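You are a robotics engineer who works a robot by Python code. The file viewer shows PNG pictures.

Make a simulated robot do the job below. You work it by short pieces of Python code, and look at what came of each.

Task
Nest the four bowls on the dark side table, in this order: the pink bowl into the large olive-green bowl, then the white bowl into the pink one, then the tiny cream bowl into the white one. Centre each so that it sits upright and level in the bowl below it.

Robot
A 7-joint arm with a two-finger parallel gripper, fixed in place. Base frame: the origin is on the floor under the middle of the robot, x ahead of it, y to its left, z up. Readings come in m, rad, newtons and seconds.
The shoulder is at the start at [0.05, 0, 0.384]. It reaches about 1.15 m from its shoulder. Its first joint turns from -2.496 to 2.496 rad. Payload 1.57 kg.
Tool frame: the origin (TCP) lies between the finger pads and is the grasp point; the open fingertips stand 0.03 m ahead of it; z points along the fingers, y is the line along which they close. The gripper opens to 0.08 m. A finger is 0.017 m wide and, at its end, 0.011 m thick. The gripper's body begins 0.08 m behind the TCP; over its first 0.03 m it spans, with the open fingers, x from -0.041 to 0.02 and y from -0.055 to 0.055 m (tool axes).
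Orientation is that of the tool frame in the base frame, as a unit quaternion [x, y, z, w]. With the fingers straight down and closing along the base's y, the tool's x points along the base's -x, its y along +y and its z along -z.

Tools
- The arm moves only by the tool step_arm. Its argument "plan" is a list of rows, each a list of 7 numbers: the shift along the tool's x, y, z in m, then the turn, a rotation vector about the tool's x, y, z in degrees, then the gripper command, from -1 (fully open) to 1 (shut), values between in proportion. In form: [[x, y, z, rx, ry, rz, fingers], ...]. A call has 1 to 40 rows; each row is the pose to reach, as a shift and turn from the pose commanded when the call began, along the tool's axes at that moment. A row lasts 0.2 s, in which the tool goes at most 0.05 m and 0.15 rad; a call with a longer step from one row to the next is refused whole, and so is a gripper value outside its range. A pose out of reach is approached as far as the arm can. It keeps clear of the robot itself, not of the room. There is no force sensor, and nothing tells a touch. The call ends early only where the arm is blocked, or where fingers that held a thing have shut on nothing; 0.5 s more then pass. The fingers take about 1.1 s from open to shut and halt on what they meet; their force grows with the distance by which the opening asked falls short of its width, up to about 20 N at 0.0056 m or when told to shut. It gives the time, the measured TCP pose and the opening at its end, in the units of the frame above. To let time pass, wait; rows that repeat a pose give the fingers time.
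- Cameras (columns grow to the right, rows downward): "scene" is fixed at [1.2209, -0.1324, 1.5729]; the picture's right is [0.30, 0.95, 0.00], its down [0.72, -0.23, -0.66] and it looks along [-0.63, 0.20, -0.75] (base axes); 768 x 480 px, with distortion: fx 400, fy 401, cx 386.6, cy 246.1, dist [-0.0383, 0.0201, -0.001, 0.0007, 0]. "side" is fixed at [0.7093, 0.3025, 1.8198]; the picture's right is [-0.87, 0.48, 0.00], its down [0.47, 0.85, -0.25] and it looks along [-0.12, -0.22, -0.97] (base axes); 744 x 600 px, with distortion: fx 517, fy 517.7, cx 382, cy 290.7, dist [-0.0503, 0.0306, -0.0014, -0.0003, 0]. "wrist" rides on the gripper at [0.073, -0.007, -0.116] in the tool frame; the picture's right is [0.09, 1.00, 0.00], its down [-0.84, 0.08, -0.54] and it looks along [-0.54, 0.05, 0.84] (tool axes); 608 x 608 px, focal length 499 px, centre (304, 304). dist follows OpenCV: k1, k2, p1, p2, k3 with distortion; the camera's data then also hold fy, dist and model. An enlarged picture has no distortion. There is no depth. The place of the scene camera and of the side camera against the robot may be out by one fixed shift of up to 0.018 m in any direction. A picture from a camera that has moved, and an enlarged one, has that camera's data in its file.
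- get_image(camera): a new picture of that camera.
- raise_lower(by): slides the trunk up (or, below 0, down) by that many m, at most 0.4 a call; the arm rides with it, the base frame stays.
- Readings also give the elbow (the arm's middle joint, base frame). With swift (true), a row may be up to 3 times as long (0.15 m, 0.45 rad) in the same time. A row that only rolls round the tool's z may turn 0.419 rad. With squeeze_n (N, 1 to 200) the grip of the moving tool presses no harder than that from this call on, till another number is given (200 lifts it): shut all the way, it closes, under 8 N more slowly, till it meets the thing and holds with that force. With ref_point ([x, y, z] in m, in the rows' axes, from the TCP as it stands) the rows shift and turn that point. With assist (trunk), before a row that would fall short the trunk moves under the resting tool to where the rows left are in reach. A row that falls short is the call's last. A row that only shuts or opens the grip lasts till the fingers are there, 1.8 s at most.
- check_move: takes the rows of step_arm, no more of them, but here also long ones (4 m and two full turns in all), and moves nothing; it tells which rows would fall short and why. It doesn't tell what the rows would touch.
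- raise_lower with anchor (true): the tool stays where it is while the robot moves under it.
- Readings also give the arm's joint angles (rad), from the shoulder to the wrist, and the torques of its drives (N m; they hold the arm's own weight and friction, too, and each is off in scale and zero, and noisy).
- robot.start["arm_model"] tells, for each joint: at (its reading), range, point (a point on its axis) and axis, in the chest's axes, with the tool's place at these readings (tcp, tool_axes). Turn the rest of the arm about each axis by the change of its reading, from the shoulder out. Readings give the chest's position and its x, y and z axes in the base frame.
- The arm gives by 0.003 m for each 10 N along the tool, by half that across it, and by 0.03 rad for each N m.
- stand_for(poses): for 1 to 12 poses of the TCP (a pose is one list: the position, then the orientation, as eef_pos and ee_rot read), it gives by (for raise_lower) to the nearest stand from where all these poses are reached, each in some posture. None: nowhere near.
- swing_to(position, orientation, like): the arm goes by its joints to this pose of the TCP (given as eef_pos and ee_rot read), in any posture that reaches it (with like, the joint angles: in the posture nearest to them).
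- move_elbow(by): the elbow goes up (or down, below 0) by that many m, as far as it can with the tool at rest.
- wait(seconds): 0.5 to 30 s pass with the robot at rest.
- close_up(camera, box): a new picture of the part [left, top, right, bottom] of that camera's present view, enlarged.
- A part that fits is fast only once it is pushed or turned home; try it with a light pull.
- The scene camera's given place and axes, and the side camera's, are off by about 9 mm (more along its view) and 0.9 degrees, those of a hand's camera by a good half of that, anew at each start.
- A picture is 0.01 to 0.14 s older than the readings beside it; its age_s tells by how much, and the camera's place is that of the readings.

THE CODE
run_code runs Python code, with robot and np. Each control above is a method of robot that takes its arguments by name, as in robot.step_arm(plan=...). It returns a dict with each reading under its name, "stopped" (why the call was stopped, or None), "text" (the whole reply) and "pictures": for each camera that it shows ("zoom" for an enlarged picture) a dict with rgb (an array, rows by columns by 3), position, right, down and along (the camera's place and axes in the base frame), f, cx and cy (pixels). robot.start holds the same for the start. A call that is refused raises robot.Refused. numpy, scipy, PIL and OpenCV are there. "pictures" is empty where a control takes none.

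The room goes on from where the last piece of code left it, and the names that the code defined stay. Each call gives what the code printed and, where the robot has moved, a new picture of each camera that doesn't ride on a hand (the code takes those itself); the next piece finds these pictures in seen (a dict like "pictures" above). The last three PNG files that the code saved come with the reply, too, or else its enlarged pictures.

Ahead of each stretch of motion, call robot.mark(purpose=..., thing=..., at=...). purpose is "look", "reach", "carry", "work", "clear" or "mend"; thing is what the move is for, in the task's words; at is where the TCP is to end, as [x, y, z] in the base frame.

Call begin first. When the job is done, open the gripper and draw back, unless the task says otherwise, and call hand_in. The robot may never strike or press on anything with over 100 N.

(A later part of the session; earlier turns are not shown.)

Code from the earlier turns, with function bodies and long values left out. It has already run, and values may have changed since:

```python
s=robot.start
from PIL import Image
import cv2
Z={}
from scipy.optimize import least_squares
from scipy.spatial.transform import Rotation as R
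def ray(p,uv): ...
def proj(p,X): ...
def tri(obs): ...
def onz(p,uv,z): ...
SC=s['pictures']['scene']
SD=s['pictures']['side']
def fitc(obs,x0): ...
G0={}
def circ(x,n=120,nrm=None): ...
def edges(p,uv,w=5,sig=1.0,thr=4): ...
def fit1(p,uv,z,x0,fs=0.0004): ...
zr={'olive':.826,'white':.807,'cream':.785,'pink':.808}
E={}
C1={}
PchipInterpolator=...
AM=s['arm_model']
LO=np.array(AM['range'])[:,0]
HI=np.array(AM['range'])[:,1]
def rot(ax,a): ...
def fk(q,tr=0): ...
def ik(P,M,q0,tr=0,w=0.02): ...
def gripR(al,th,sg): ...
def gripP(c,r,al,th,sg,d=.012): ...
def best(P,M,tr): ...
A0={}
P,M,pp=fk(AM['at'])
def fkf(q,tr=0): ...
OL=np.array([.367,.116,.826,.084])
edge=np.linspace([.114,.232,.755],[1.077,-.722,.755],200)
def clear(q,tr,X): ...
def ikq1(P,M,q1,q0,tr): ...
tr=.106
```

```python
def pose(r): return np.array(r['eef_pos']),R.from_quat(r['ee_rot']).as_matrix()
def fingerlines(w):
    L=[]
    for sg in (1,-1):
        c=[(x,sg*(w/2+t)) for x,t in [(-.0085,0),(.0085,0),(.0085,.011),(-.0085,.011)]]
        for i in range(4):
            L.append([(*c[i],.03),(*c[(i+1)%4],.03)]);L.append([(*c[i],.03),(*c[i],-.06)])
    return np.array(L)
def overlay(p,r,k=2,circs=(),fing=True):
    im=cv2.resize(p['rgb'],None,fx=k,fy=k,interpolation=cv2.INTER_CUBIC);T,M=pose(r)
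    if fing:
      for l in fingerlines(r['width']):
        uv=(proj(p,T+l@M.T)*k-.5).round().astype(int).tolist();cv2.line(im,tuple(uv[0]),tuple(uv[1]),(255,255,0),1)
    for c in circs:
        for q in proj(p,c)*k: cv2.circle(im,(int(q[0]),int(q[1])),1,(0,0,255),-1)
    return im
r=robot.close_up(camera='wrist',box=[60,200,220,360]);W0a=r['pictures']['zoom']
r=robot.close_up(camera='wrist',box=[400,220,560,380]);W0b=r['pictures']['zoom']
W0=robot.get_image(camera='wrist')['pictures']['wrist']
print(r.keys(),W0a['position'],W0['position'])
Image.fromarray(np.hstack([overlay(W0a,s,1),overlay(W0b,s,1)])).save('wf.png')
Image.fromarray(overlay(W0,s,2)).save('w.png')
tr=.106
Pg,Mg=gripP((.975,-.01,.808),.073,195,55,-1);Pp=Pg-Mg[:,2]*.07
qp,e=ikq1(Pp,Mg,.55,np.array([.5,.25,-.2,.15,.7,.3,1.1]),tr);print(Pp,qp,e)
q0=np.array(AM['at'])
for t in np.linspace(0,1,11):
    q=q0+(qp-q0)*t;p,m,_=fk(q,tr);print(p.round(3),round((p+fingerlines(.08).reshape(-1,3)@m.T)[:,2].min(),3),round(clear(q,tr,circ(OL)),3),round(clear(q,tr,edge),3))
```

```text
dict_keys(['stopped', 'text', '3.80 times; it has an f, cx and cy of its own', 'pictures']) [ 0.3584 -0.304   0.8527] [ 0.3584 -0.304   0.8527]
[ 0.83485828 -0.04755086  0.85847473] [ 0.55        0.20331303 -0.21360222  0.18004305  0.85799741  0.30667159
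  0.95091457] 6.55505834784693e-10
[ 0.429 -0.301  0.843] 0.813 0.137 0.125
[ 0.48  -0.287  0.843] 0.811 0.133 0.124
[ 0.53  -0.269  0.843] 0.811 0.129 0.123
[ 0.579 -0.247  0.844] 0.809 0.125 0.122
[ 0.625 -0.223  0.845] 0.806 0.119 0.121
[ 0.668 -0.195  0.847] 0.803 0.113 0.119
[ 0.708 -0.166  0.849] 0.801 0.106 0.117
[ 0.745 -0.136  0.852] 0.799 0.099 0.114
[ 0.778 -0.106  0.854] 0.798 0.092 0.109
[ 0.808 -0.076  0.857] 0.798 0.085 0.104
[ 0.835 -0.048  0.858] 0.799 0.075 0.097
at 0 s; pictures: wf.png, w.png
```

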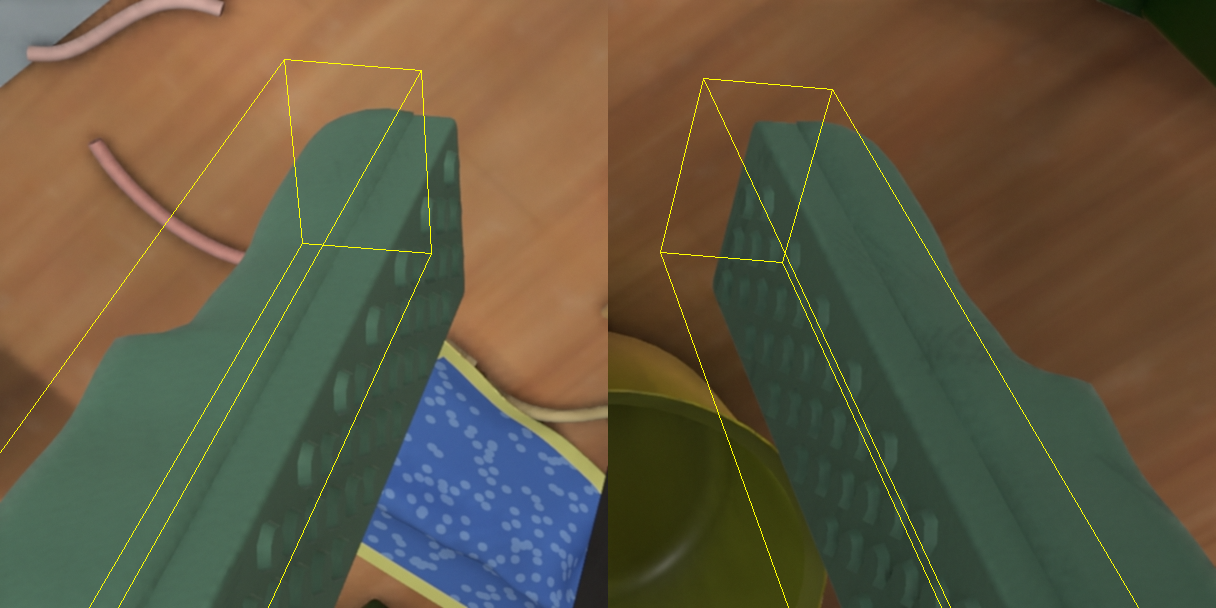

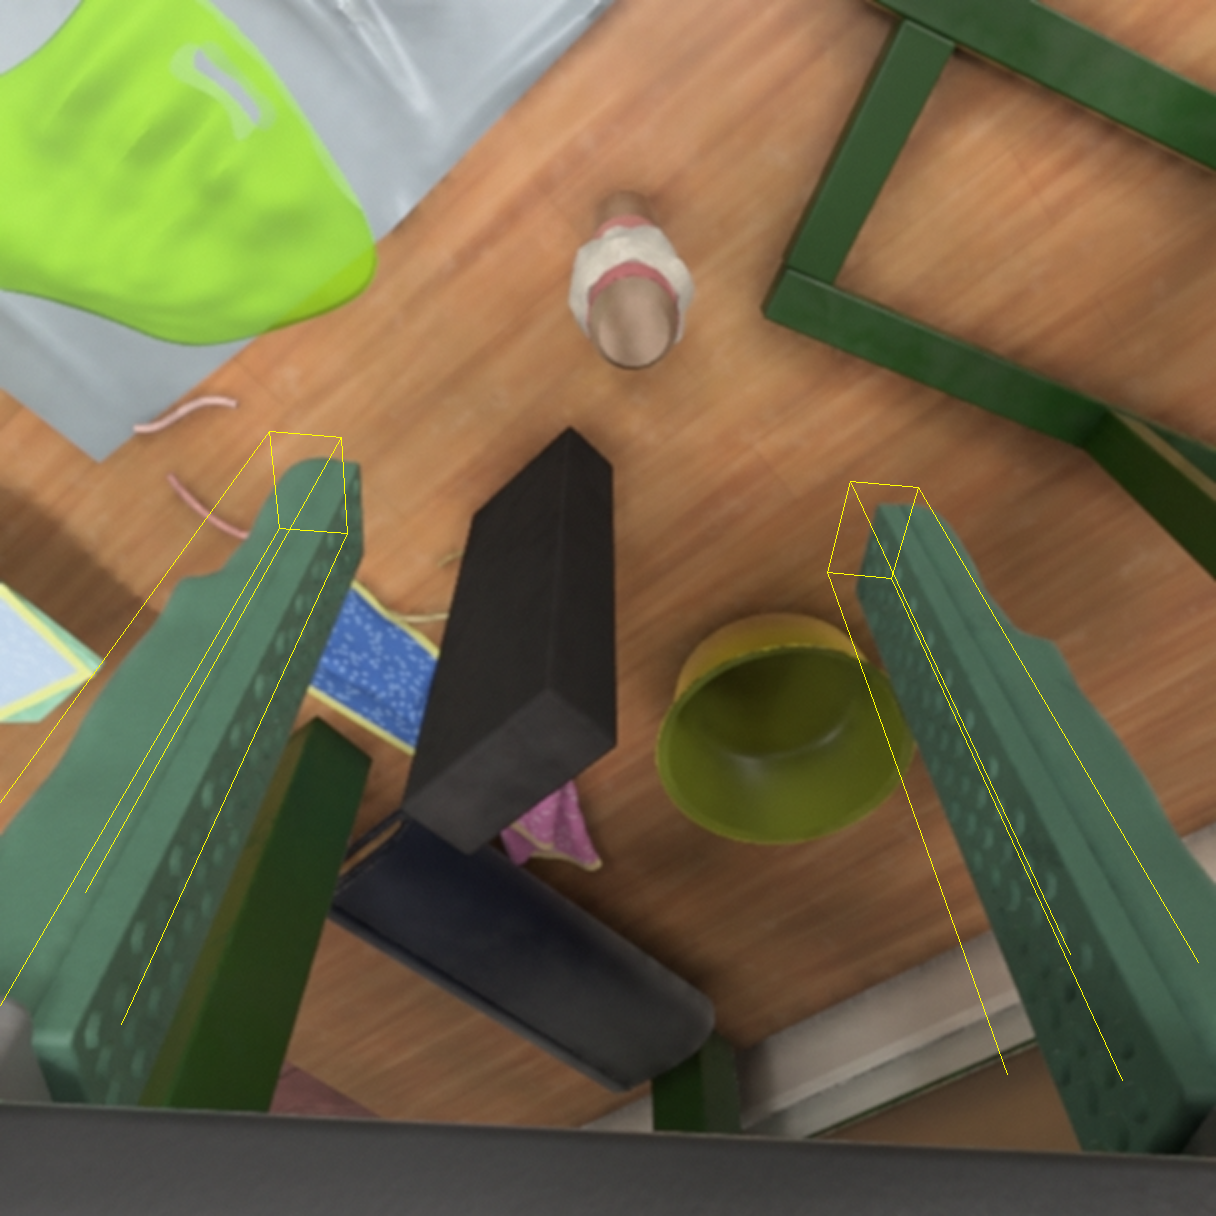

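```python
def quat(M): return R.from_matrix(M).as_quat().tolist()
robot.mark(purpose='reach',thing='pink bowl',at=Pg.round(3).tolist())
r=robot.raise_lower(by=0.104);print(r['text'])
if r['stopped'] is None:
    r=robot.swing_to(position=Pp.tolist(),orientation=quat(Mg),like=qp.tolist());print(r['text'])
r1=r
W1=robot.get_image(camera='wrist')['pictures']['wrist']
Image.fromarray(overlay(W1,r,2,[circ([.976,-.012,.808,.0742])])).save('w.png')
```

```text
time_s: 1.8
eef_pos: [0.4332, -0.2992, 0.8418]
ee_rot: [0.0, 1.0, 0.0, -0.001]
width: 0.08
joint angles: [0.525, 0.119, 0.072, 0.194, -0.147, 0.668, -0.639]
joint torques: [0.14, -13.09, -1.54, -4.0, -0.05, -0.06, 0.05]
elbow: [0.2386, -0.1616, 1.0697]
trunk travel left (down, up): [-0.208, 0.002]
chest position: [0.0033, 0.0021, 0.5763]
chest axes: [[1.0, 0.0, -0.004], [0.0, 1.0, -0.0032], [0.004, 0.0032, 1.0]]
time_s: 4.6
eef_pos: [0.8345, -0.0466, 0.8592]
ee_rot: [0.539, 0.705, 0.365, 0.283]
width: 0.08
joint angles: [0.136, 0.202, 0.04, 0.204, 0.426, 0.286, 0.962]
joint torques: [0.06, -18.37, -0.18, -5.03, 0.69, -0.64, 0.15]
elbow: [0.3899, -0.0718, 0.9977]
trunk travel left (down, up): [-0.208, 0.002]
chest position: [0.0015, 0.0024, 0.5755]
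chest axes: [[1.0, 0.0, -0.0048], [0.0, 1.0, -0.0038], [0.0048, 0.0038, 1.0]]
at 5 s; pictures: scene, side, w.png
```

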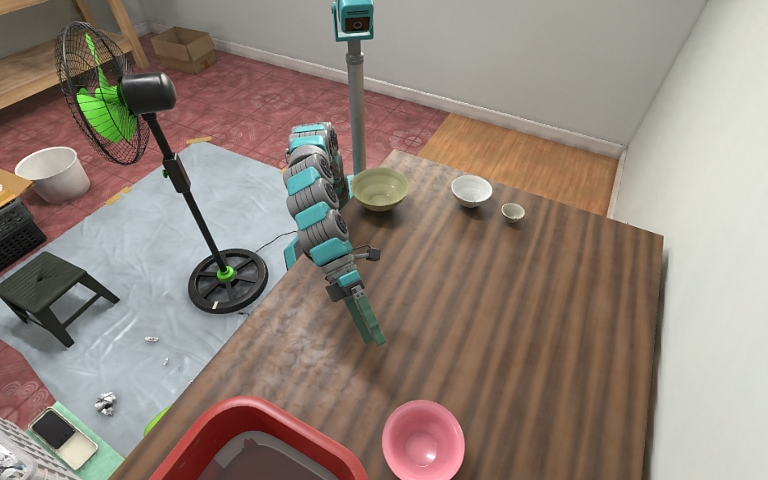

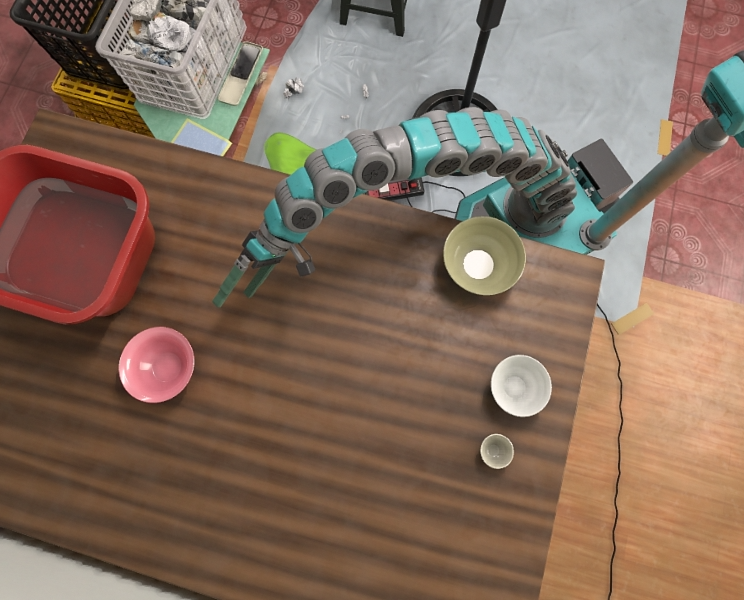

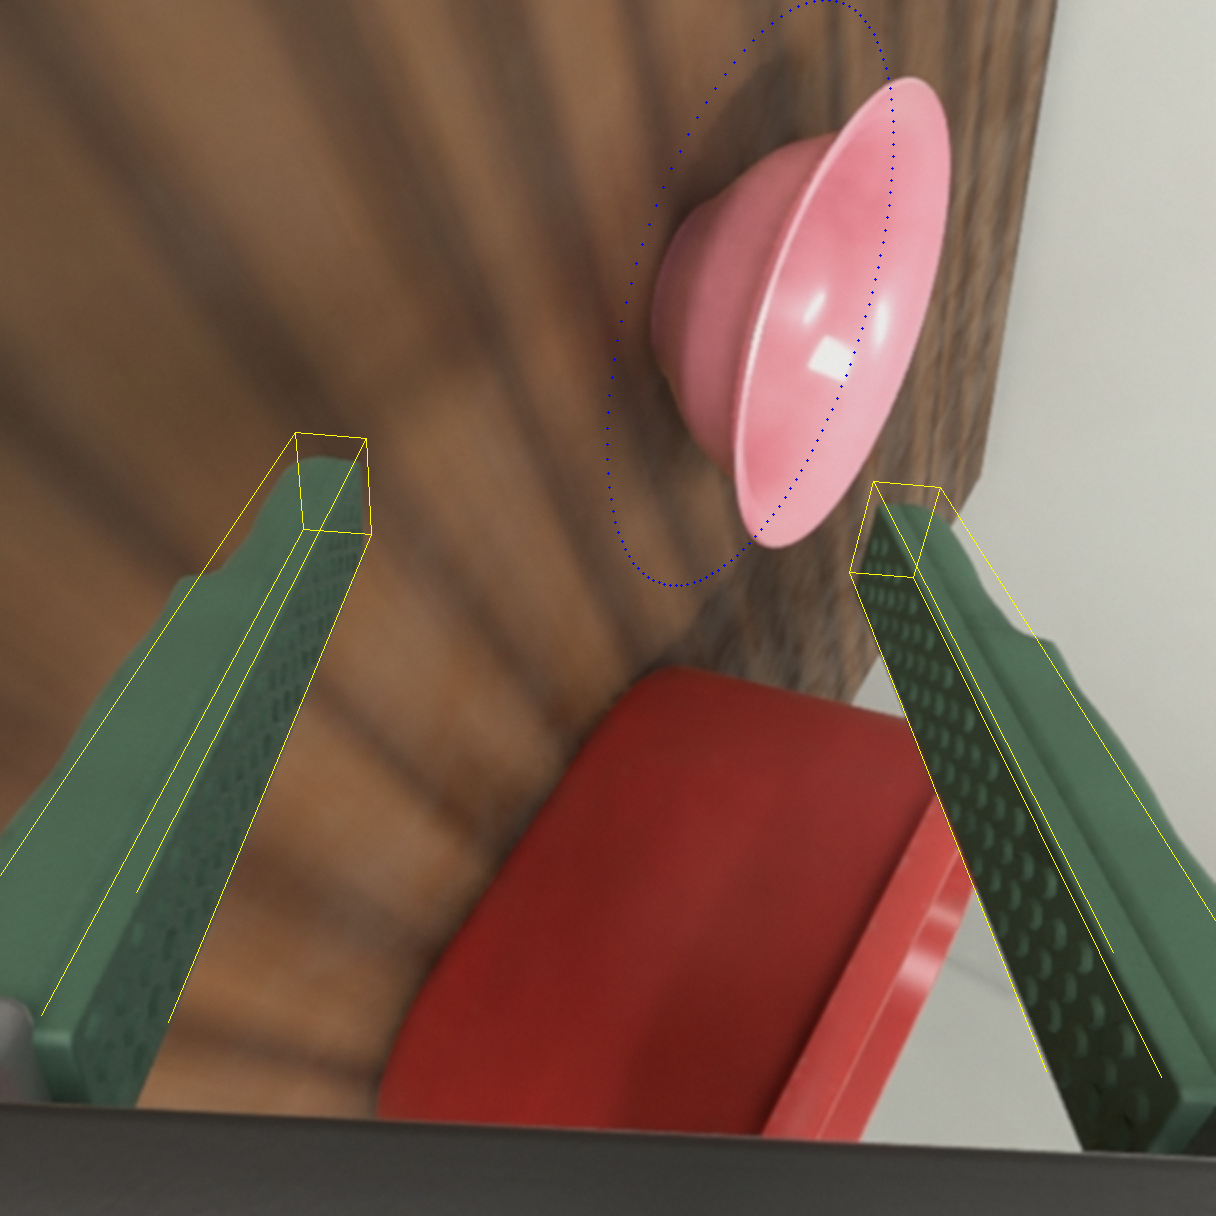

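```python
for p,r_ in ((W0,s),(W1,r1)):
    T,M=pose(r_);print((p['position']-T)@M,p['right']@M,p['along']@M)
def zoomat(c,X,half):
    p0={'scene':SC,'side':SD}[c] if c!='wrist' else robot.get_image(camera='wrist')['pictures']['wrist']
    u,v=proj(p0,X)[0];h=half*p0['f']/((np.array(X)-p0['position'])@p0['along'])
    H,W=p0['rgb'].shape[:2];hx=min(h*W/H,W/2);h=min(h,H/2)
    u=np.clip(u,hx,W-hx);v=np.clip(v,h,H-h)
    return robot.close_up(camera=c,box=[float(u-hx),float(v-h),float(u+hx),float(v+h)])['pictures']['zoom']
def rimfit(p,x,ws=(12,6,3)):
    x=np.array(x,float)
    for w in ws:
        e=edges(p,proj(p,circ(x)),w);x,res=fit1(p,e,x[2],x[[0,1,3]])
    return x,e[abs(res)<.001]
Z1={}
for c,uv in (('scene',(423,442)),('side',(156,365))):
    X=onz(seen[c],uv,.808)[0];p=zoomat(c,X,.09);x,e=rimfit(p,[*X,.074]);Z1[c]=(p,e);print(c,x.round(4),len(e))
    Image.fromarray(overlay(p,r1,1,[circ(x)],False)).save(c+'_p.png')
    for n in ('olive','white','cream'):
        x,e=rimfit(zoomat(c,C1[c,n][:3],C1[c,n][3]*1.3),C1[c,n],(4,3));print(n,(x-C1[c,n]).round(4))
T,M=pose(r1)
G1={c:zoomat(c,T+M[:,2]*.0,.07) for c in ('scene','side')}
Image.fromarray(overlay(G1['scene'],r1,2)).save('scene_g.png');Image.fromarray(overlay(G1['side'],r1,2)).save('side_g.png')
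```

```text
[ 0.07372785 -0.0046     -0.11385277] [9.30984138e-02 9.95700000e-01 8.86198414e-04] [-0.54098012  0.0499      0.83951972]
[ 0.07372546 -0.00826436 -0.11429985] [9.07007833e-02 9.95827534e-01 5.20181844e-04] [-0.54090881  0.04874024  0.83962295]
scene [ 1.0438 -0.0068  0.808   0.0741] 96
olive [-0.0002  0.0001  0.     -0.0001]
white [-0.0002 -0.      0.     -0.    ]
cream [-0.0001  0.0001  0.     -0.    ]
side [ 1.0425 -0.0117  0.808   0.0746] 119
olive [ 0.  0.  0. -0.]
white [-0.0001 -0.0001  0.     -0.    ]
cream [-0.  0.  0. -0.]
at 5 s; pictures: side_p.png, scene_g.png, side_g.png
```

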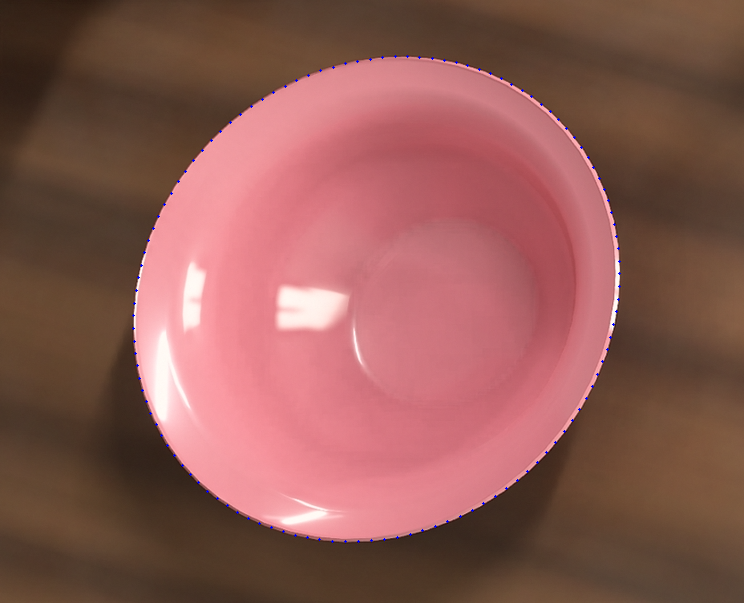

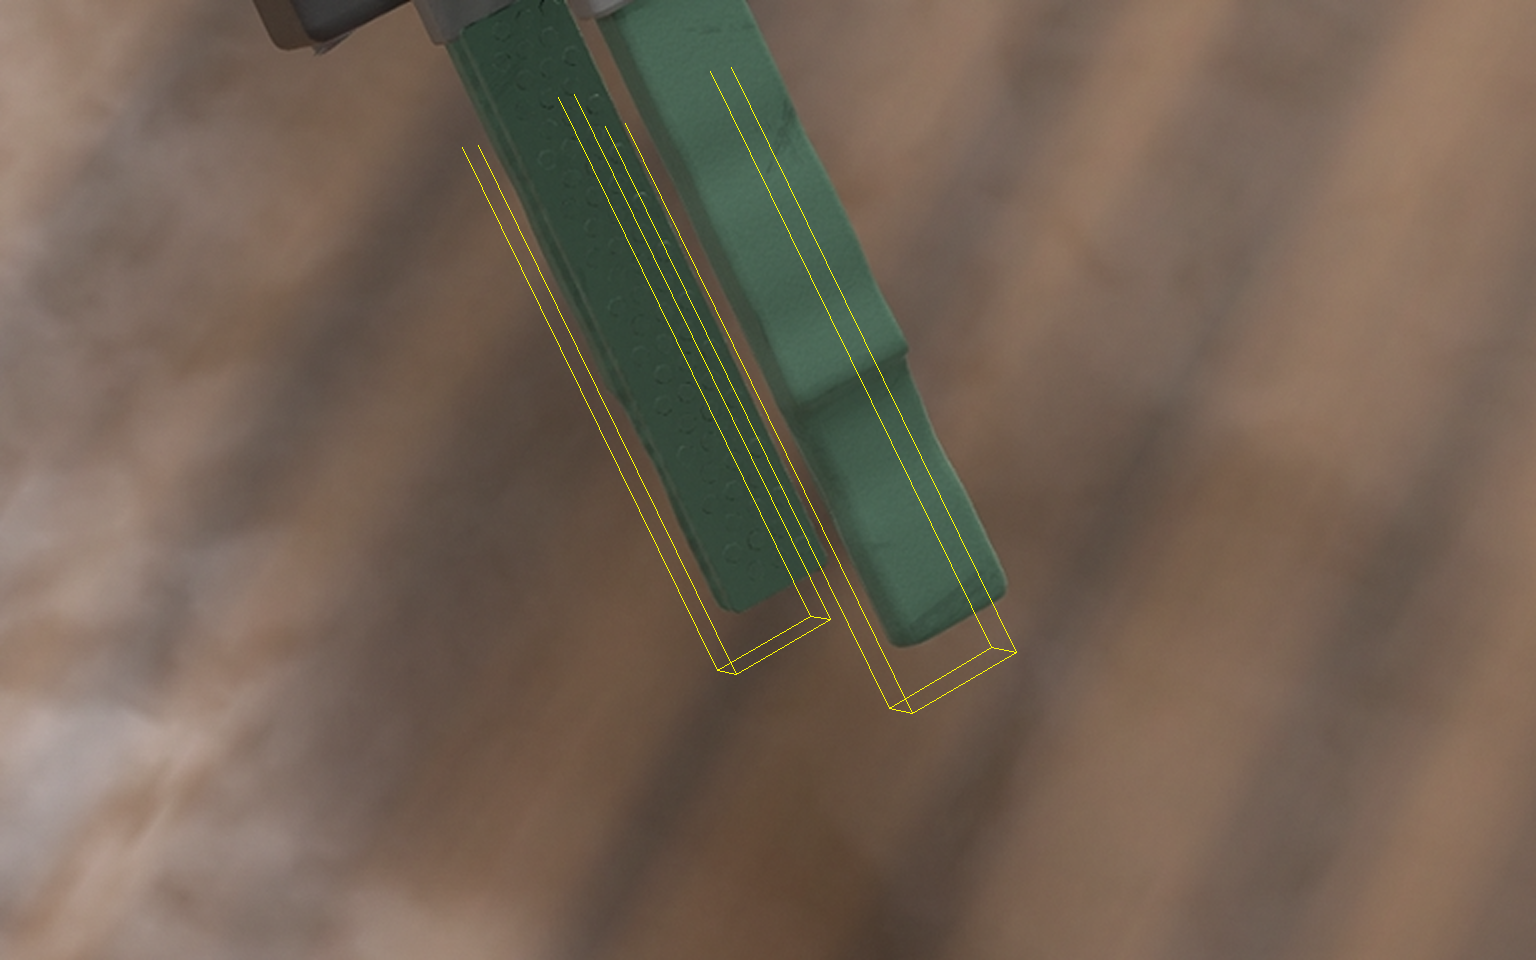

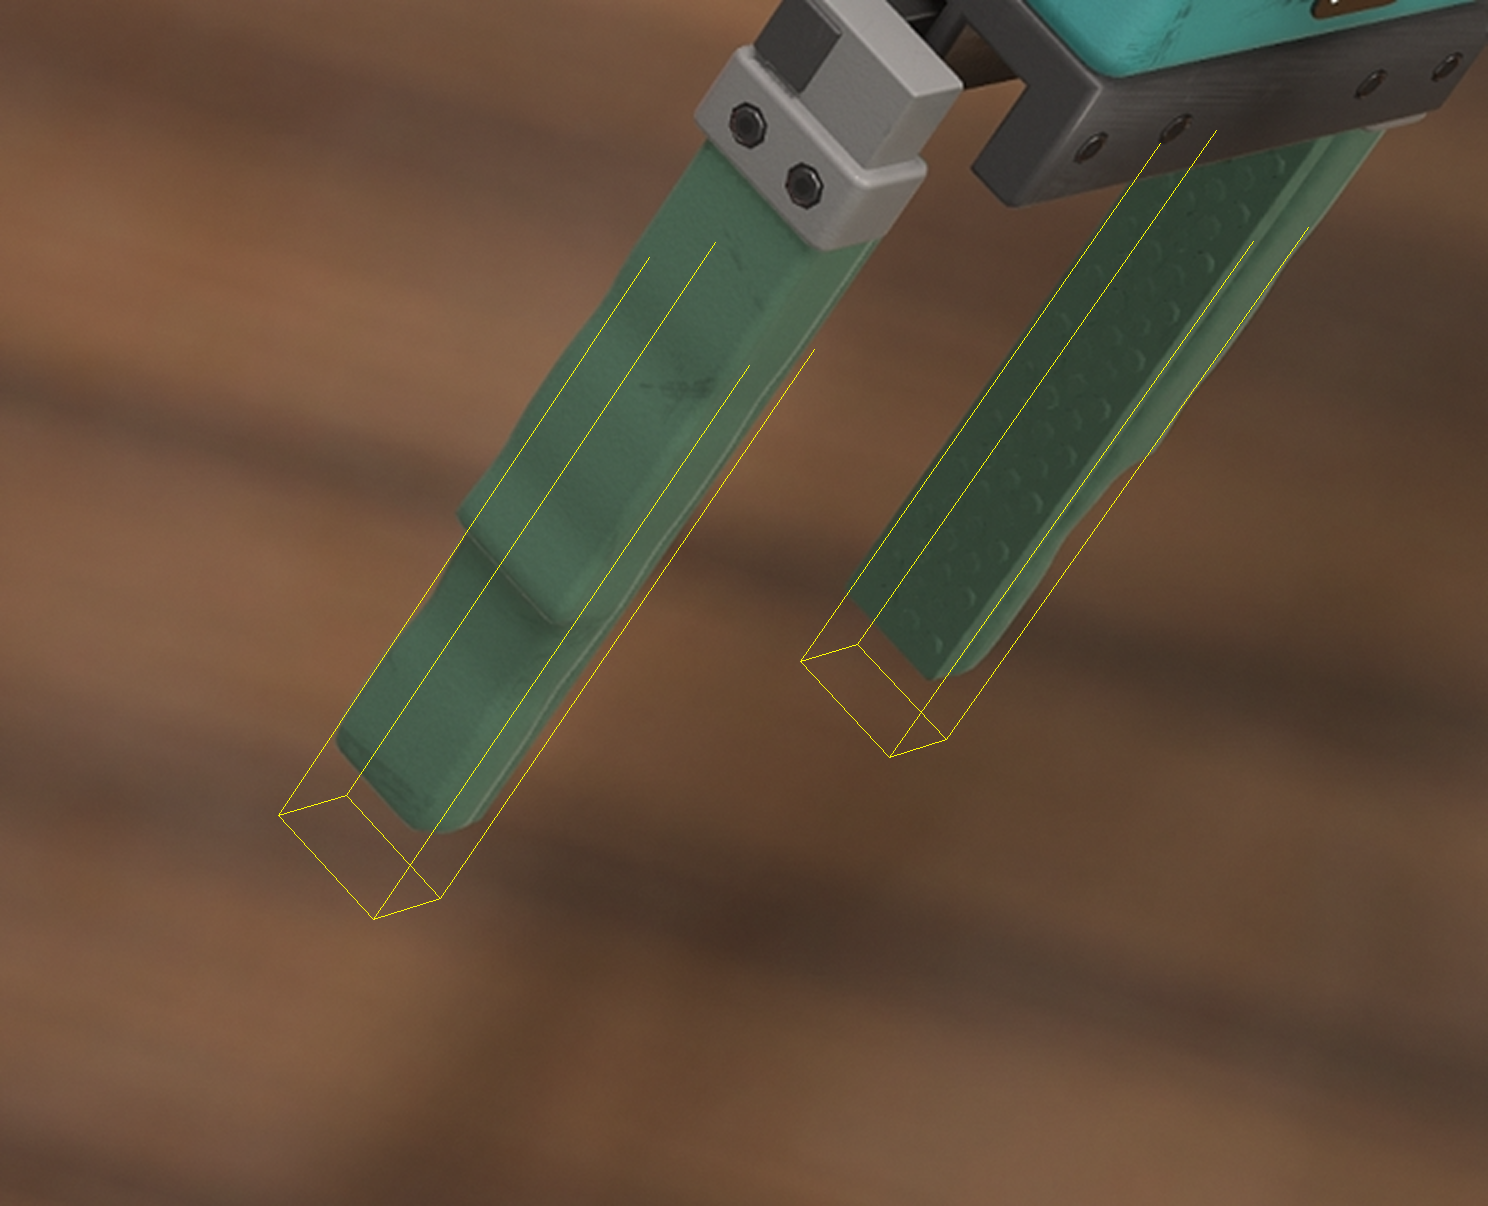

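```python
Rw0=np.stack([[.092,.9957,.0007],[0,0,0],[-.541,.0493,.8396]],1);Rw0[:,1]=np.cross(Rw0[:,2],Rw0[:,0]);Rw0=R.from_matrix(Rw0).as_matrix();Pw0=np.array([.073,-.007,-.116])
CAL={'scene':np.zeros(6),'side':np.zeros(6),'wrist':np.zeros(6)}
def fix(p,c,TM=None,cal=None):
    d=(cal or CAL)[c];q=dict(p);dR=R.from_rotvec(d[3:]).as_matrix()
    if c=='wrist':
        T,M=TM;A=M@dR@Rw0;q['position']=T+M@(Pw0+d[:3])
    else:
        A=dR@np.stack([p['right'],p['down'],p['along']],1);q['position']=p['position']+d[:3]
    q['right'],q['down'],q['along']=A.T;return q
def elledges(p,uv,ws=(5,3),n=120):
    e=np.array(uv,np.float32)
    for w in ws:
        (cx,cy),(a,b),an=cv2.fitEllipse(e.astype(np.float32));t=np.linspace(0,2*np.pi,n,endpoint=False)
        q=(rot(2,np.radians(an))[:2,:2]@np.stack([a/2*np.cos(t),b/2*np.sin(t)])).T+[cx,cy];e=edges(p,q,w)
    return e
W1z=robot.close_up(camera='wrist',box=[270,25,530,285])['pictures']['zoom']
def tozoom(p,z,uv): return (np.array(uv,float)-[p['cx'],p['cy']])/p['f']*z['f']+[z['cx'],z['cy']]
uv=np.array([(908,77),(950,170),(915,360),(775,548),(734,440),(775,245),(838,133),(860,480)])/2
eW1=elledges(W1z,tozoom(W1,W1z,uv),(4,3))
im=overlay(W1z,r1,2,fing=False)
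for q in eW1*2: cv2.circle(im,(int(q[0]),int(q[1])),1,(0,0,255),-1)
Image.fromarray(im).save('w.png')
POSES=[pose(s),pose(r1)]
# (cam,pic,pose idx,(sx, y, z),uv,sigma px)
TIP=[('scene',G0['scene'],0,(-1,-.04,.03),(724/2,768/2),2),('scene',G0['scene'],0,(-1,.04,.03),(1043/2,697/2),2),
('side',G0['side'],0,(-1,-.04,.03),(583/2,685/2),1.5),('side',G0['side'],0,(1,-.04,.03),(658/2,648/2),1.5),
('scene',G1['scene'],1,(-1,-.04,.03),(737/2,614/2),1.5),('scene',G1['scene'],1,(1,-.04,.03),(828/2,562/2),1.5),('scene',G1['scene'],1,(-1,.04,.03),(893/2,646/2),2.5),
('side',G1['side'],1,(-1,-.04,.03),(846/2,593/2),1.5),('side',G1['side'],1,(1,-.04,.03),(931/2,681/2),1.5),('side',G1['side'],1,(1,.04,.03),(478/2,822/2),2.5),
('wrist',W0a,0,(1,-.04,.03),(457,117),2),('wrist',W0a,0,(-1,-.04,.03),(465,293),2),('wrist',W0b,0,(1,.04,.03),(145,121),2),('wrist',W0b,0,(-1,.04,.03),(105,289),2),
('wrist',W0,0,(1,-.04,None),(75/2,1035/2),2),('wrist',W0,0,(1,.04,None),(1183/2,1093/2),2)]
RIM=[(c,Z[c,n],0,n,E[c,n][::3]) for (c,n) in E]+[(c,Z1[c][0],0,'pink2',Z1[c][1][::3]) for c in Z1]+[('wrist',W1z,1,'pink2',eW1[::2])]
B={n:C1['side',n].copy() for n in zr};B['pink2']=np.array([1.043,-.01,.808,.074])
def rimres(q,e,x):
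    # pixel distance to the projected circle
    P=onz(q,e,x[2]);d=P[:,:2]-x[:2];a=np.arctan2(d[:,1],d[:,0])
    f=lambda a:proj(q,x[:3]+x[3]*np.stack([np.cos(a),np.sin(a),0*a],1))
    u=f(a);t=f(a+1e-3)-u;t/=np.linalg.norm(t,axis=1,keepdims=True);v=e-u
    return v[:,0]*t[:,1]-v[:,1]*t[:,0]
def bundle():
    global CAL,B,DP
    names=list(B);n=len(POSES)
    def unp(x):
        cal={'scene':x[:6],'side':x[6:12],'wrist':x[12:18]};dp=x[23:23+6*n].reshape(n,6)
        return cal,x[18:21],x[21],x[22],dp,dict(zip(names,x[23+6*n:].reshape(-1,4)))
    def f(x):
        cal,sh,hw,zb,dp,b=unp(x);ps=[(T+d[:3],R.from_rotvec(d[3:]).as_matrix()@M) for (T,M),d in zip(POSES,dp)]
        o=[sh/.008,[(hw-.008)/.0005],(dp[:,:3]/.001).ravel(),(dp[:,3:]/.002).ravel(),(b['pink'][2:]-b['pink2'][2:])/.0001]
        for c in ('scene','side'): o+=[(cal[c][:3]-sh)/.006,cal[c][3:]/.01]
        o+=[cal['wrist'][:3]/.003,cal['wrist'][3:]/.006]
        for c,p,i,(sx,y,z),uv,sg in TIP:
            T,M=ps[i];o.append((proj(fix(p,c,ps[i],cal),T+M@[sx*hw,y,zb if z is None else z])[0]-uv)/sg)
        for c,p,i,nm,e in RIM: o.append(rimres(fix(p,c,ps[i],cal),e,b[nm])/3)
        return np.concatenate(o)
    x0=np.r_[CAL['scene'],CAL['side'],CAL['wrist'],0,0,0,.008,-.06,np.zeros(6*n),np.concatenate([B[k] for k in names])]
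    r=least_squares(f,x0,loss='soft_l1',x_scale=.001);CAL,sh,hw,zb,DP,B=unp(r.x)
    print('cost',r.cost,'hw',hw,zb);print({k:v.round(4) for k,v in CAL.items()});print(DP.round(4))
    for k in B: print(k,B[k].round(4))
np.set_printoptions(suppress=True,linewidth=150)
bundle()
```

```text
cost 35.02326301170304 hw 0.00806225922584557 -0.06732945276167727
{'scene': array([ 0.0066, -0.0022, -0.002 ,  0.0045, -0.0033,  0.011 ]), 'side': array([ 0.0153, -0.0024, -0.0011,  0.0068,  0.0083,  0.0024]), 'wrist': array([ 0.0004, -0.001 ,  0.0057,  0.0001,  0.0109,  0.0041])}
[[ 0.0001  0.0002  0.0004  0.     -0.      0.0002]
 [-0.0002 -0.0002 -0.0004  0.0004  0.0054 -0.0002]]
olive [0.3696 0.1133 0.815  0.0848]
white [0.4414 0.3742 0.7998 0.0598]
cream [0.5449 0.4593 0.7796 0.0325]
pink [ 0.9835 -0.0099  0.8007  0.0745]
pink2 [ 1.0504 -0.0066  0.8007  0.0745]
at 5 s; pictures: w.png
```

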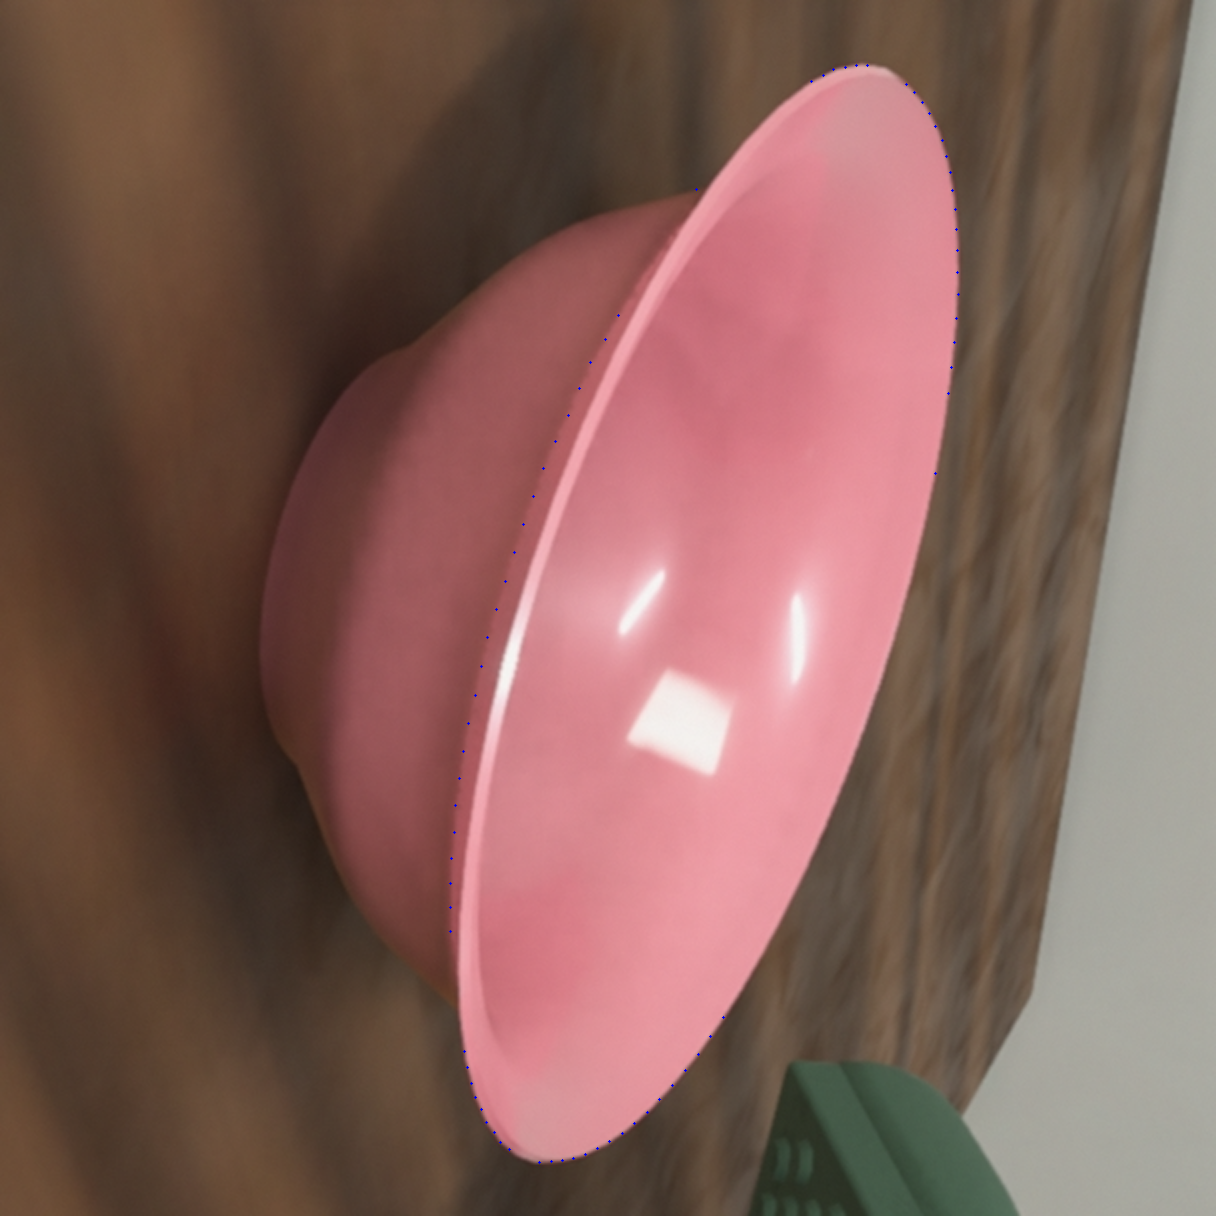

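```python
near=np.array([(760,130),(712,195),(660,282),(600,405),(545,545),(510,665),(482,800),(466,940),(470,1060)])/2
far=np.array([(858,64),(900,78),(937,128),(956,205),(958,295),(949,393),(935,475),(910,585),(875,700),(830,825),(780,925),(723,1017),(650,1110),(590,1153),(545,1162),(503,1144),(478,1100),(812,83)])/2
eW1=np.vstack([near,far]);RIM[-1]=('wrist',W1z,1,'pink2',eW1);bundle()
def cpose(i): 
    T,M=POSES[i];return T+DP[i,:3],R.from_rotvec(DP[i,3:]).as_matrix()@M
q=fix(W1z,'wrist',cpose(1));c=B['pink2'];print(rimres(q,eW1,c).round(1))
for uv in ([(697,190),(660,198),(620,207),(580,221),(540,244),(500,272),(460,305),(420,339),(400,350),(370,366),(335,402),(300,460),(272,545),(260,640)],[(260,640),(265,700),(280,740),(298,763),(320,825),(345,885),(375,930),(415,970),(457,1003)]):
    uv=np.array(uv)/2;t=np.arange(len(uv));uv2=PchipInterpolator(t,uv)(np.linspace(0,t[-1],300))
    print([(int(round(d*1000)),round(1000*np.linalg.norm(onz(q,uv2,c[2]-d)[:,:2]-c[:2],axis=1).min(),1).item()) for d in np.arange(0,.066,.003)])
uv=np.array([(370,366),(335,402),(300,460),(272,545),(260,640),(265,700),(278,737)])/2
print('foot',least_squares(lambda x:np.linalg.norm(onz(q,uv,c[2]-x[0])[:,:2]-c[:2],axis=1)-x[1],[.055,.03]).x)
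uv=np.array([(618,315),(580,388),(543,468),(514,552),(487,637),(468,723),(455,805),(450,883)])/2
print('under flange',least_squares(lambda x:np.linalg.norm(onz(q,uv,c[2]-x[0])[:,:2]-c[:2],axis=1)-x[1],[.005,.065]).x)
print(fk(r1['joint angles'],.104)[0],r1['eef_pos'])
OL=B['olive'];edge[:,2]=.747;edge[:,0]+=.004
for th in (60,65,70,75,80):
  for al in (180,190,200):
    P,M=gripP(c,.0745,al,th,-1,d=.009);q_=np.array([0,.25,0,.1,0.2,.4,1.5])
    for q1 in (0,.15,.3,.5):
        q_,e=ikq1(P-[.003,.002,0],M,q1,q_,.104);print(th,al,round(e,3),q_.round(2),'olive',round(clear(q_,.104,circ(OL)),3),'table',round(clear(q_,.104,edge),3))
```

```text
cost 14.71581325666724 hw 0.008064804148731458 -0.06723116545874455
{'scene': array([ 0.0051, -0.0039,  0.0018,  0.0059, -0.0067,  0.0098]), 'side': array([ 0.0111, -0.0025,  0.0023,  0.0077,  0.0034,  0.0013]), 'wrist': array([ 0.0006, -0.0017,  0.0059, -0.0038,  0.0096,  0.0013])}
[[ 0.0003  0.0004  0.0003  0.0001 -0.      0.0002]
 [-0.0004 -0.0003 -0.0003  0.0004  0.0003  0.    ]]
olive [0.3697 0.1141 0.8151 0.0848]
white [0.4419 0.3753 0.8006 0.0599]
cream [0.5458 0.4605 0.7808 0.0325]
pink [ 0.9845 -0.01    0.8036  0.0746]
pink2 [ 1.0516 -0.0069  0.8036  0.0746]
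[-1.3 -0.   0.6  0.6 -0.1  0.2  0.8  0.6 -0.3 -0.6  3.2  2.3  0.5  0.1 -0.1 -0.2 -0.7 -0.9 -2.4 -1.2  0.3  0.3  1.7  2.4 -0.3 -1.1 -1.5]
[(0, 77.8), (3, 73.1), (6, 68.8), (9, 65.0), (12, 61.9), (15, 59.5), (18, 58.0), (21, 57.0), (24, 55.9), (27, 54.9), (30, 53.6), (33, 51.8), (36, 49.6), (39, 47.1), (42, 44.3), (45, 41.5), (48, 38.5), (51, 35.9), (54, 33.7), (57, 31.7), (60, 28.3), (63, 23.2)]
[(0, 76.4), (3, 71.7), (6, 67.4), (9, 63.7), (12, 60.7), (15, 58.5), (18, 57.1), (21, 56.3), (24, 55.4), (27, 54.4), (30, 53.2), (33, 51.7), (36, 49.8), (39, 47.2), (42, 44.4), (45, 41.5), (48, 38.4), (51, 35.6), (54, 33.1), (57, 31.2), (60, 28.6), (63, 24.2)]
foot [0.05911951 0.03027356]
under flange [0.00881542 0.06284219]
[ 0.83121648 -0.04963684  0.8649782 ] [0.8345, -0.0466, 0.8592]
60 180 0.0 [0.   0.34 0.01 0.07 0.01 0.27 1.55] olive -0.024 table -0.005
60 180 0.0 [ 0.15  0.34 -0.08  0.06  0.07  0.28  1.6 ] olive -0.009 table -0.001
60 180 0.0 [ 0.3   0.35 -0.18  0.03  0.1   0.3   1.66] olive 0.007 table 0.007
60 180 0.046 [ 0.5   0.41 -0.3  -0.06  0.04  0.36  1.75] olive 0.029 table -0.01
60 190 0.0 [0.   0.36 0.06 0.03 0.27 0.31 1.21] olive -0.008 table -0.014
60 190 0.0 [ 0.15  0.36 -0.03  0.03  0.32  0.31  1.25] olive 0.009 table -0.005
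60 190 0.0 [ 0.3   0.37 -0.12  0.01  0.34  0.32  1.33] olive 0.026 table 0.002
60 190 0.048 [ 0.5   0.41 -0.24 -0.06  0.29  0.35  1.46] olive 0.051 table -0.009
60 200 0.077 [ 0.    0.42  0.12 -0.07  0.48  0.4   1.02] olive 0.006 table -0.031
60 200 0.06 [ 0.15  0.42  0.02 -0.07  0.49  0.4   1.08] olive 0.025 table -0.028
60 200 0.074 [ 0.3   0.42 -0.07 -0.07  0.5   0.38  1.13] olive 0.046 table -0.018
60 200 0.143 [ 0.5   0.42 -0.2  -0.06  0.52  0.36  1.19] olive 0.069 table -0.012
65 180 0.0 [0.   0.31 0.01 0.13 0.02 0.18 1.54] olive -0.013 table 0.01
65 180 0.0 [ 0.15  0.31 -0.09  0.13  0.1   0.19  1.58] olive -0.008 table 0.017
65 180 0.0 [ 0.3   0.31 -0.18  0.11  0.16  0.2   1.63] olive 0.004 table 0.02
65 180 0.0 [ 0.5   0.34 -0.3   0.05  0.16  0.24  1.73] olive 0.022 table 0.02
65 190 0.0 [0.   0.32 0.07 0.11 0.37 0.22 1.08] olive -0.006 table 0.005
65 190 0.0 [ 0.15  0.32 -0.03  0.11  0.45  0.22  1.11] olive 0.01 table 0.014
65 190 0.0 [ 0.3   0.33 -0.12  0.1   0.51  0.22  1.17] olive 0.025 table 0.02
65 190 0.0 [ 0.5   0.35 -0.24  0.05  0.5   0.24  1.31] olive 0.044 table 0.024
65 200 0.0 [0.   0.38 0.12 0.01 0.56 0.33 0.87] olive 0.009 table -0.015
65 200 0.0 [0.15 0.37 0.03 0.03 0.61 0.31 0.89] olive 0.026 table -0.001
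65 200 0.0 [ 0.3   0.38 -0.06  0.02  0.65  0.31  0.95] olive 0.044 table 0.004
65 200 0.022 [ 0.5   0.43 -0.19 -0.06  0.57  0.34  1.14] olive 0.073 table -0.015
70 180 0.0 [0.   0.29 0.01 0.18 0.03 0.11 1.53] olive -0.004 table 0.02
70 180 0.0 [ 0.15  0.29 -0.09  0.18  0.15  0.11  1.54] olive -0.002 table 0.027
70 180 0.0 [ 0.3   0.29 -0.19  0.16  0.23  0.12  1.58] olive 0.002 table 0.031
70 180 0.0 [ 0.5   0.3  -0.31  0.12  0.25  0.15  1.69] olive 0.016 table 0.038
70 190 0.0 [0.   0.3  0.08 0.16 0.55 0.16 0.87] olive -0.001 table 0.017
70 190 0.0 [ 0.15  0.3  -0.03  0.16  0.67  0.15  0.89] olive 0.011 table 0.026
70 190 0.0 [ 0.3   0.3  -0.12  0.15  0.74  0.16  0.94] olive 0.024 table 0.033
70 190 0.0 [ 0.5   0.31 -0.25  0.12  0.75  0.17  1.08] olive 0.04 table 0.043
70 200 0.0 [0.   0.35 0.13 0.09 0.72 0.26 0.66] olive 0.012 table -0.003
70 200 0.0 [0.15 0.34 0.03 0.1  0.8  0.25 0.67] olive 0.028 table 0.008
70 200 0.0 [ 0.3   0.34 -0.06  0.1   0.87  0.24  0.71] olive 0.044 table 0.02
70 200 0.0 [ 0.5   0.36 -0.19  0.06  0.88  0.24  0.84] olive 0.063 table 0.025
75 180 0.0 [0.   0.28 0.01 0.22 0.09 0.04 1.47] olive 0.003 table 0.026
75 180 0.0 [ 0.15  0.28 -0.1   0.21  0.28  0.05  1.42] olive 0.003 table 0.033
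75 180 0.0 [ 0.3   0.28 -0.2   0.2   0.38  0.06  1.45] olive 0.003 table 0.038
75 180 0.0 [ 0.5   0.28 -0.33  0.16  0.36  0.08  1.62] olive 0.011 table 0.045
75 190 0.0 [0.   0.29 0.08 0.2  0.91 0.11 0.5 ] olive 0.005 table 0.023
75 190 0.0 [ 0.15  0.29 -0.02  0.2   1.06  0.11  0.49] olive 0.013 table 0.033
75 190 0.0 [ 0.3   0.29 -0.13  0.19  1.16  0.11  0.53] olive 0.023 table 0.04
75 190 0.0 [ 0.5   0.3  -0.26  0.16  1.15  0.12  0.7 ] olive 0.036 table 0.049
75 200 0.0 [0.   0.33 0.14 0.13 0.93 0.22 0.41] olive 0.014 table 0.006
75 200 0.0 [0.15 0.33 0.04 0.15 1.05 0.21 0.4 ] olive 0.029 table 0.019
75 200 0.0 [ 0.3   0.33 -0.06  0.14  1.15  0.2   0.42] olive 0.044 table 0.028
75 200 0.0 [ 0.5   0.33 -0.19  0.12  1.19  0.2   0.53] olive 0.061 table 0.039
80 180 0.0 [ 0.    0.27  0.01  0.25 -0.22 -0.02  1.77] olive 0.004 table 0.029
80 180 0.0 [ 0.15  0.27 -0.1   0.24 -0.41 -0.02  2.12] olive 0.005 table 0.036
80 180 0.0 [ 0.3   0.27 -0.21  0.23 -0.83 -0.01  2.68] olive 0.003 table 0.04
80 180 0.05 [ 0.5   0.27 -0.35  0.2  -0.97 -0.01  3.  ] olive 0.003 table 0.047
80 190 0.0 [ 0.    0.28  0.09  0.23  1.5   0.09 -0.1 ] olive 0.009 table 0.027
80 190 0.0 [ 0.15  0.28 -0.02  0.23  1.67  0.1  -0.12] olive 0.015 table 0.036
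80 190 0.0 [ 0.3   0.28 -0.13  0.22  1.76  0.1  -0.07] olive 0.022 table 0.043
80 190 0.0 [ 0.5   0.29 -0.27  0.19  1.75  0.1   0.12] olive 0.033 table 0.051
80 200 0.0 [0.   0.32 0.15 0.17 1.21 0.19 0.12] olive 0.016 table 0.012
80 200 0.0 [0.15 0.32 0.04 0.18 1.35 0.19 0.08] olive 0.031 table 0.024
80 200 0.0 [ 0.3   0.32 -0.06  0.18  1.47  0.19  0.09] olive 0.044 table 0.034
80 200 0.0 [ 0.5   0.32 -0.2   0.16  1.55  0.18  0.18] olive 0.059 table 0.045
at 5 s; pictures: none, as the robot has not moved
```

```python
ims=[];WZ=[]
for b in ([385,25,485,125],[335,110,435,210],[340,190,440,290]):
    acc=[]
    for i in range(3):
        p=robot.close_up(camera='wrist',box=b)['pictures']['zoom'];acc.append(p['rgb'].astype(float))
    WZ.append(p);ims.append(np.mean(acc,0))
im=np.hstack(ims);g=np.clip((im[...,0]-120)*2.2,0,255)
Image.fromarray(np.vstack([im,np.dstack([g]*3)]).astype(np.uint8)).save('w.png')
uv=np.array([(690,205),(660,248),(618,315),(580,388),(543,468),(514,552),(487,637),(468,723),(455,805),(450,883),(451,932)])/2
t=np.arange(len(uv));uv2=PchipInterpolator(t,uv)(np.linspace(0,t[-1],300))
print([(int(round(d*1000)),round(1000*np.linalg.norm(onz(q,uv2,c[2]-d)[:,:2]-c[:2],axis=1).min(),1).item()) for d in np.arange(0,.014,.001)])
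```

```text
[(0, 77.4), (1, 75.7), (2, 74.0), (3, 72.5), (4, 70.9), (5, 69.1), (6, 67.4), (7, 65.7), (8, 64.1), (9, 62.1), (10, 59.9), (11, 57.7), (12, 55.5), (13, 53.3)]
at 5 s; pictures: w.png
```

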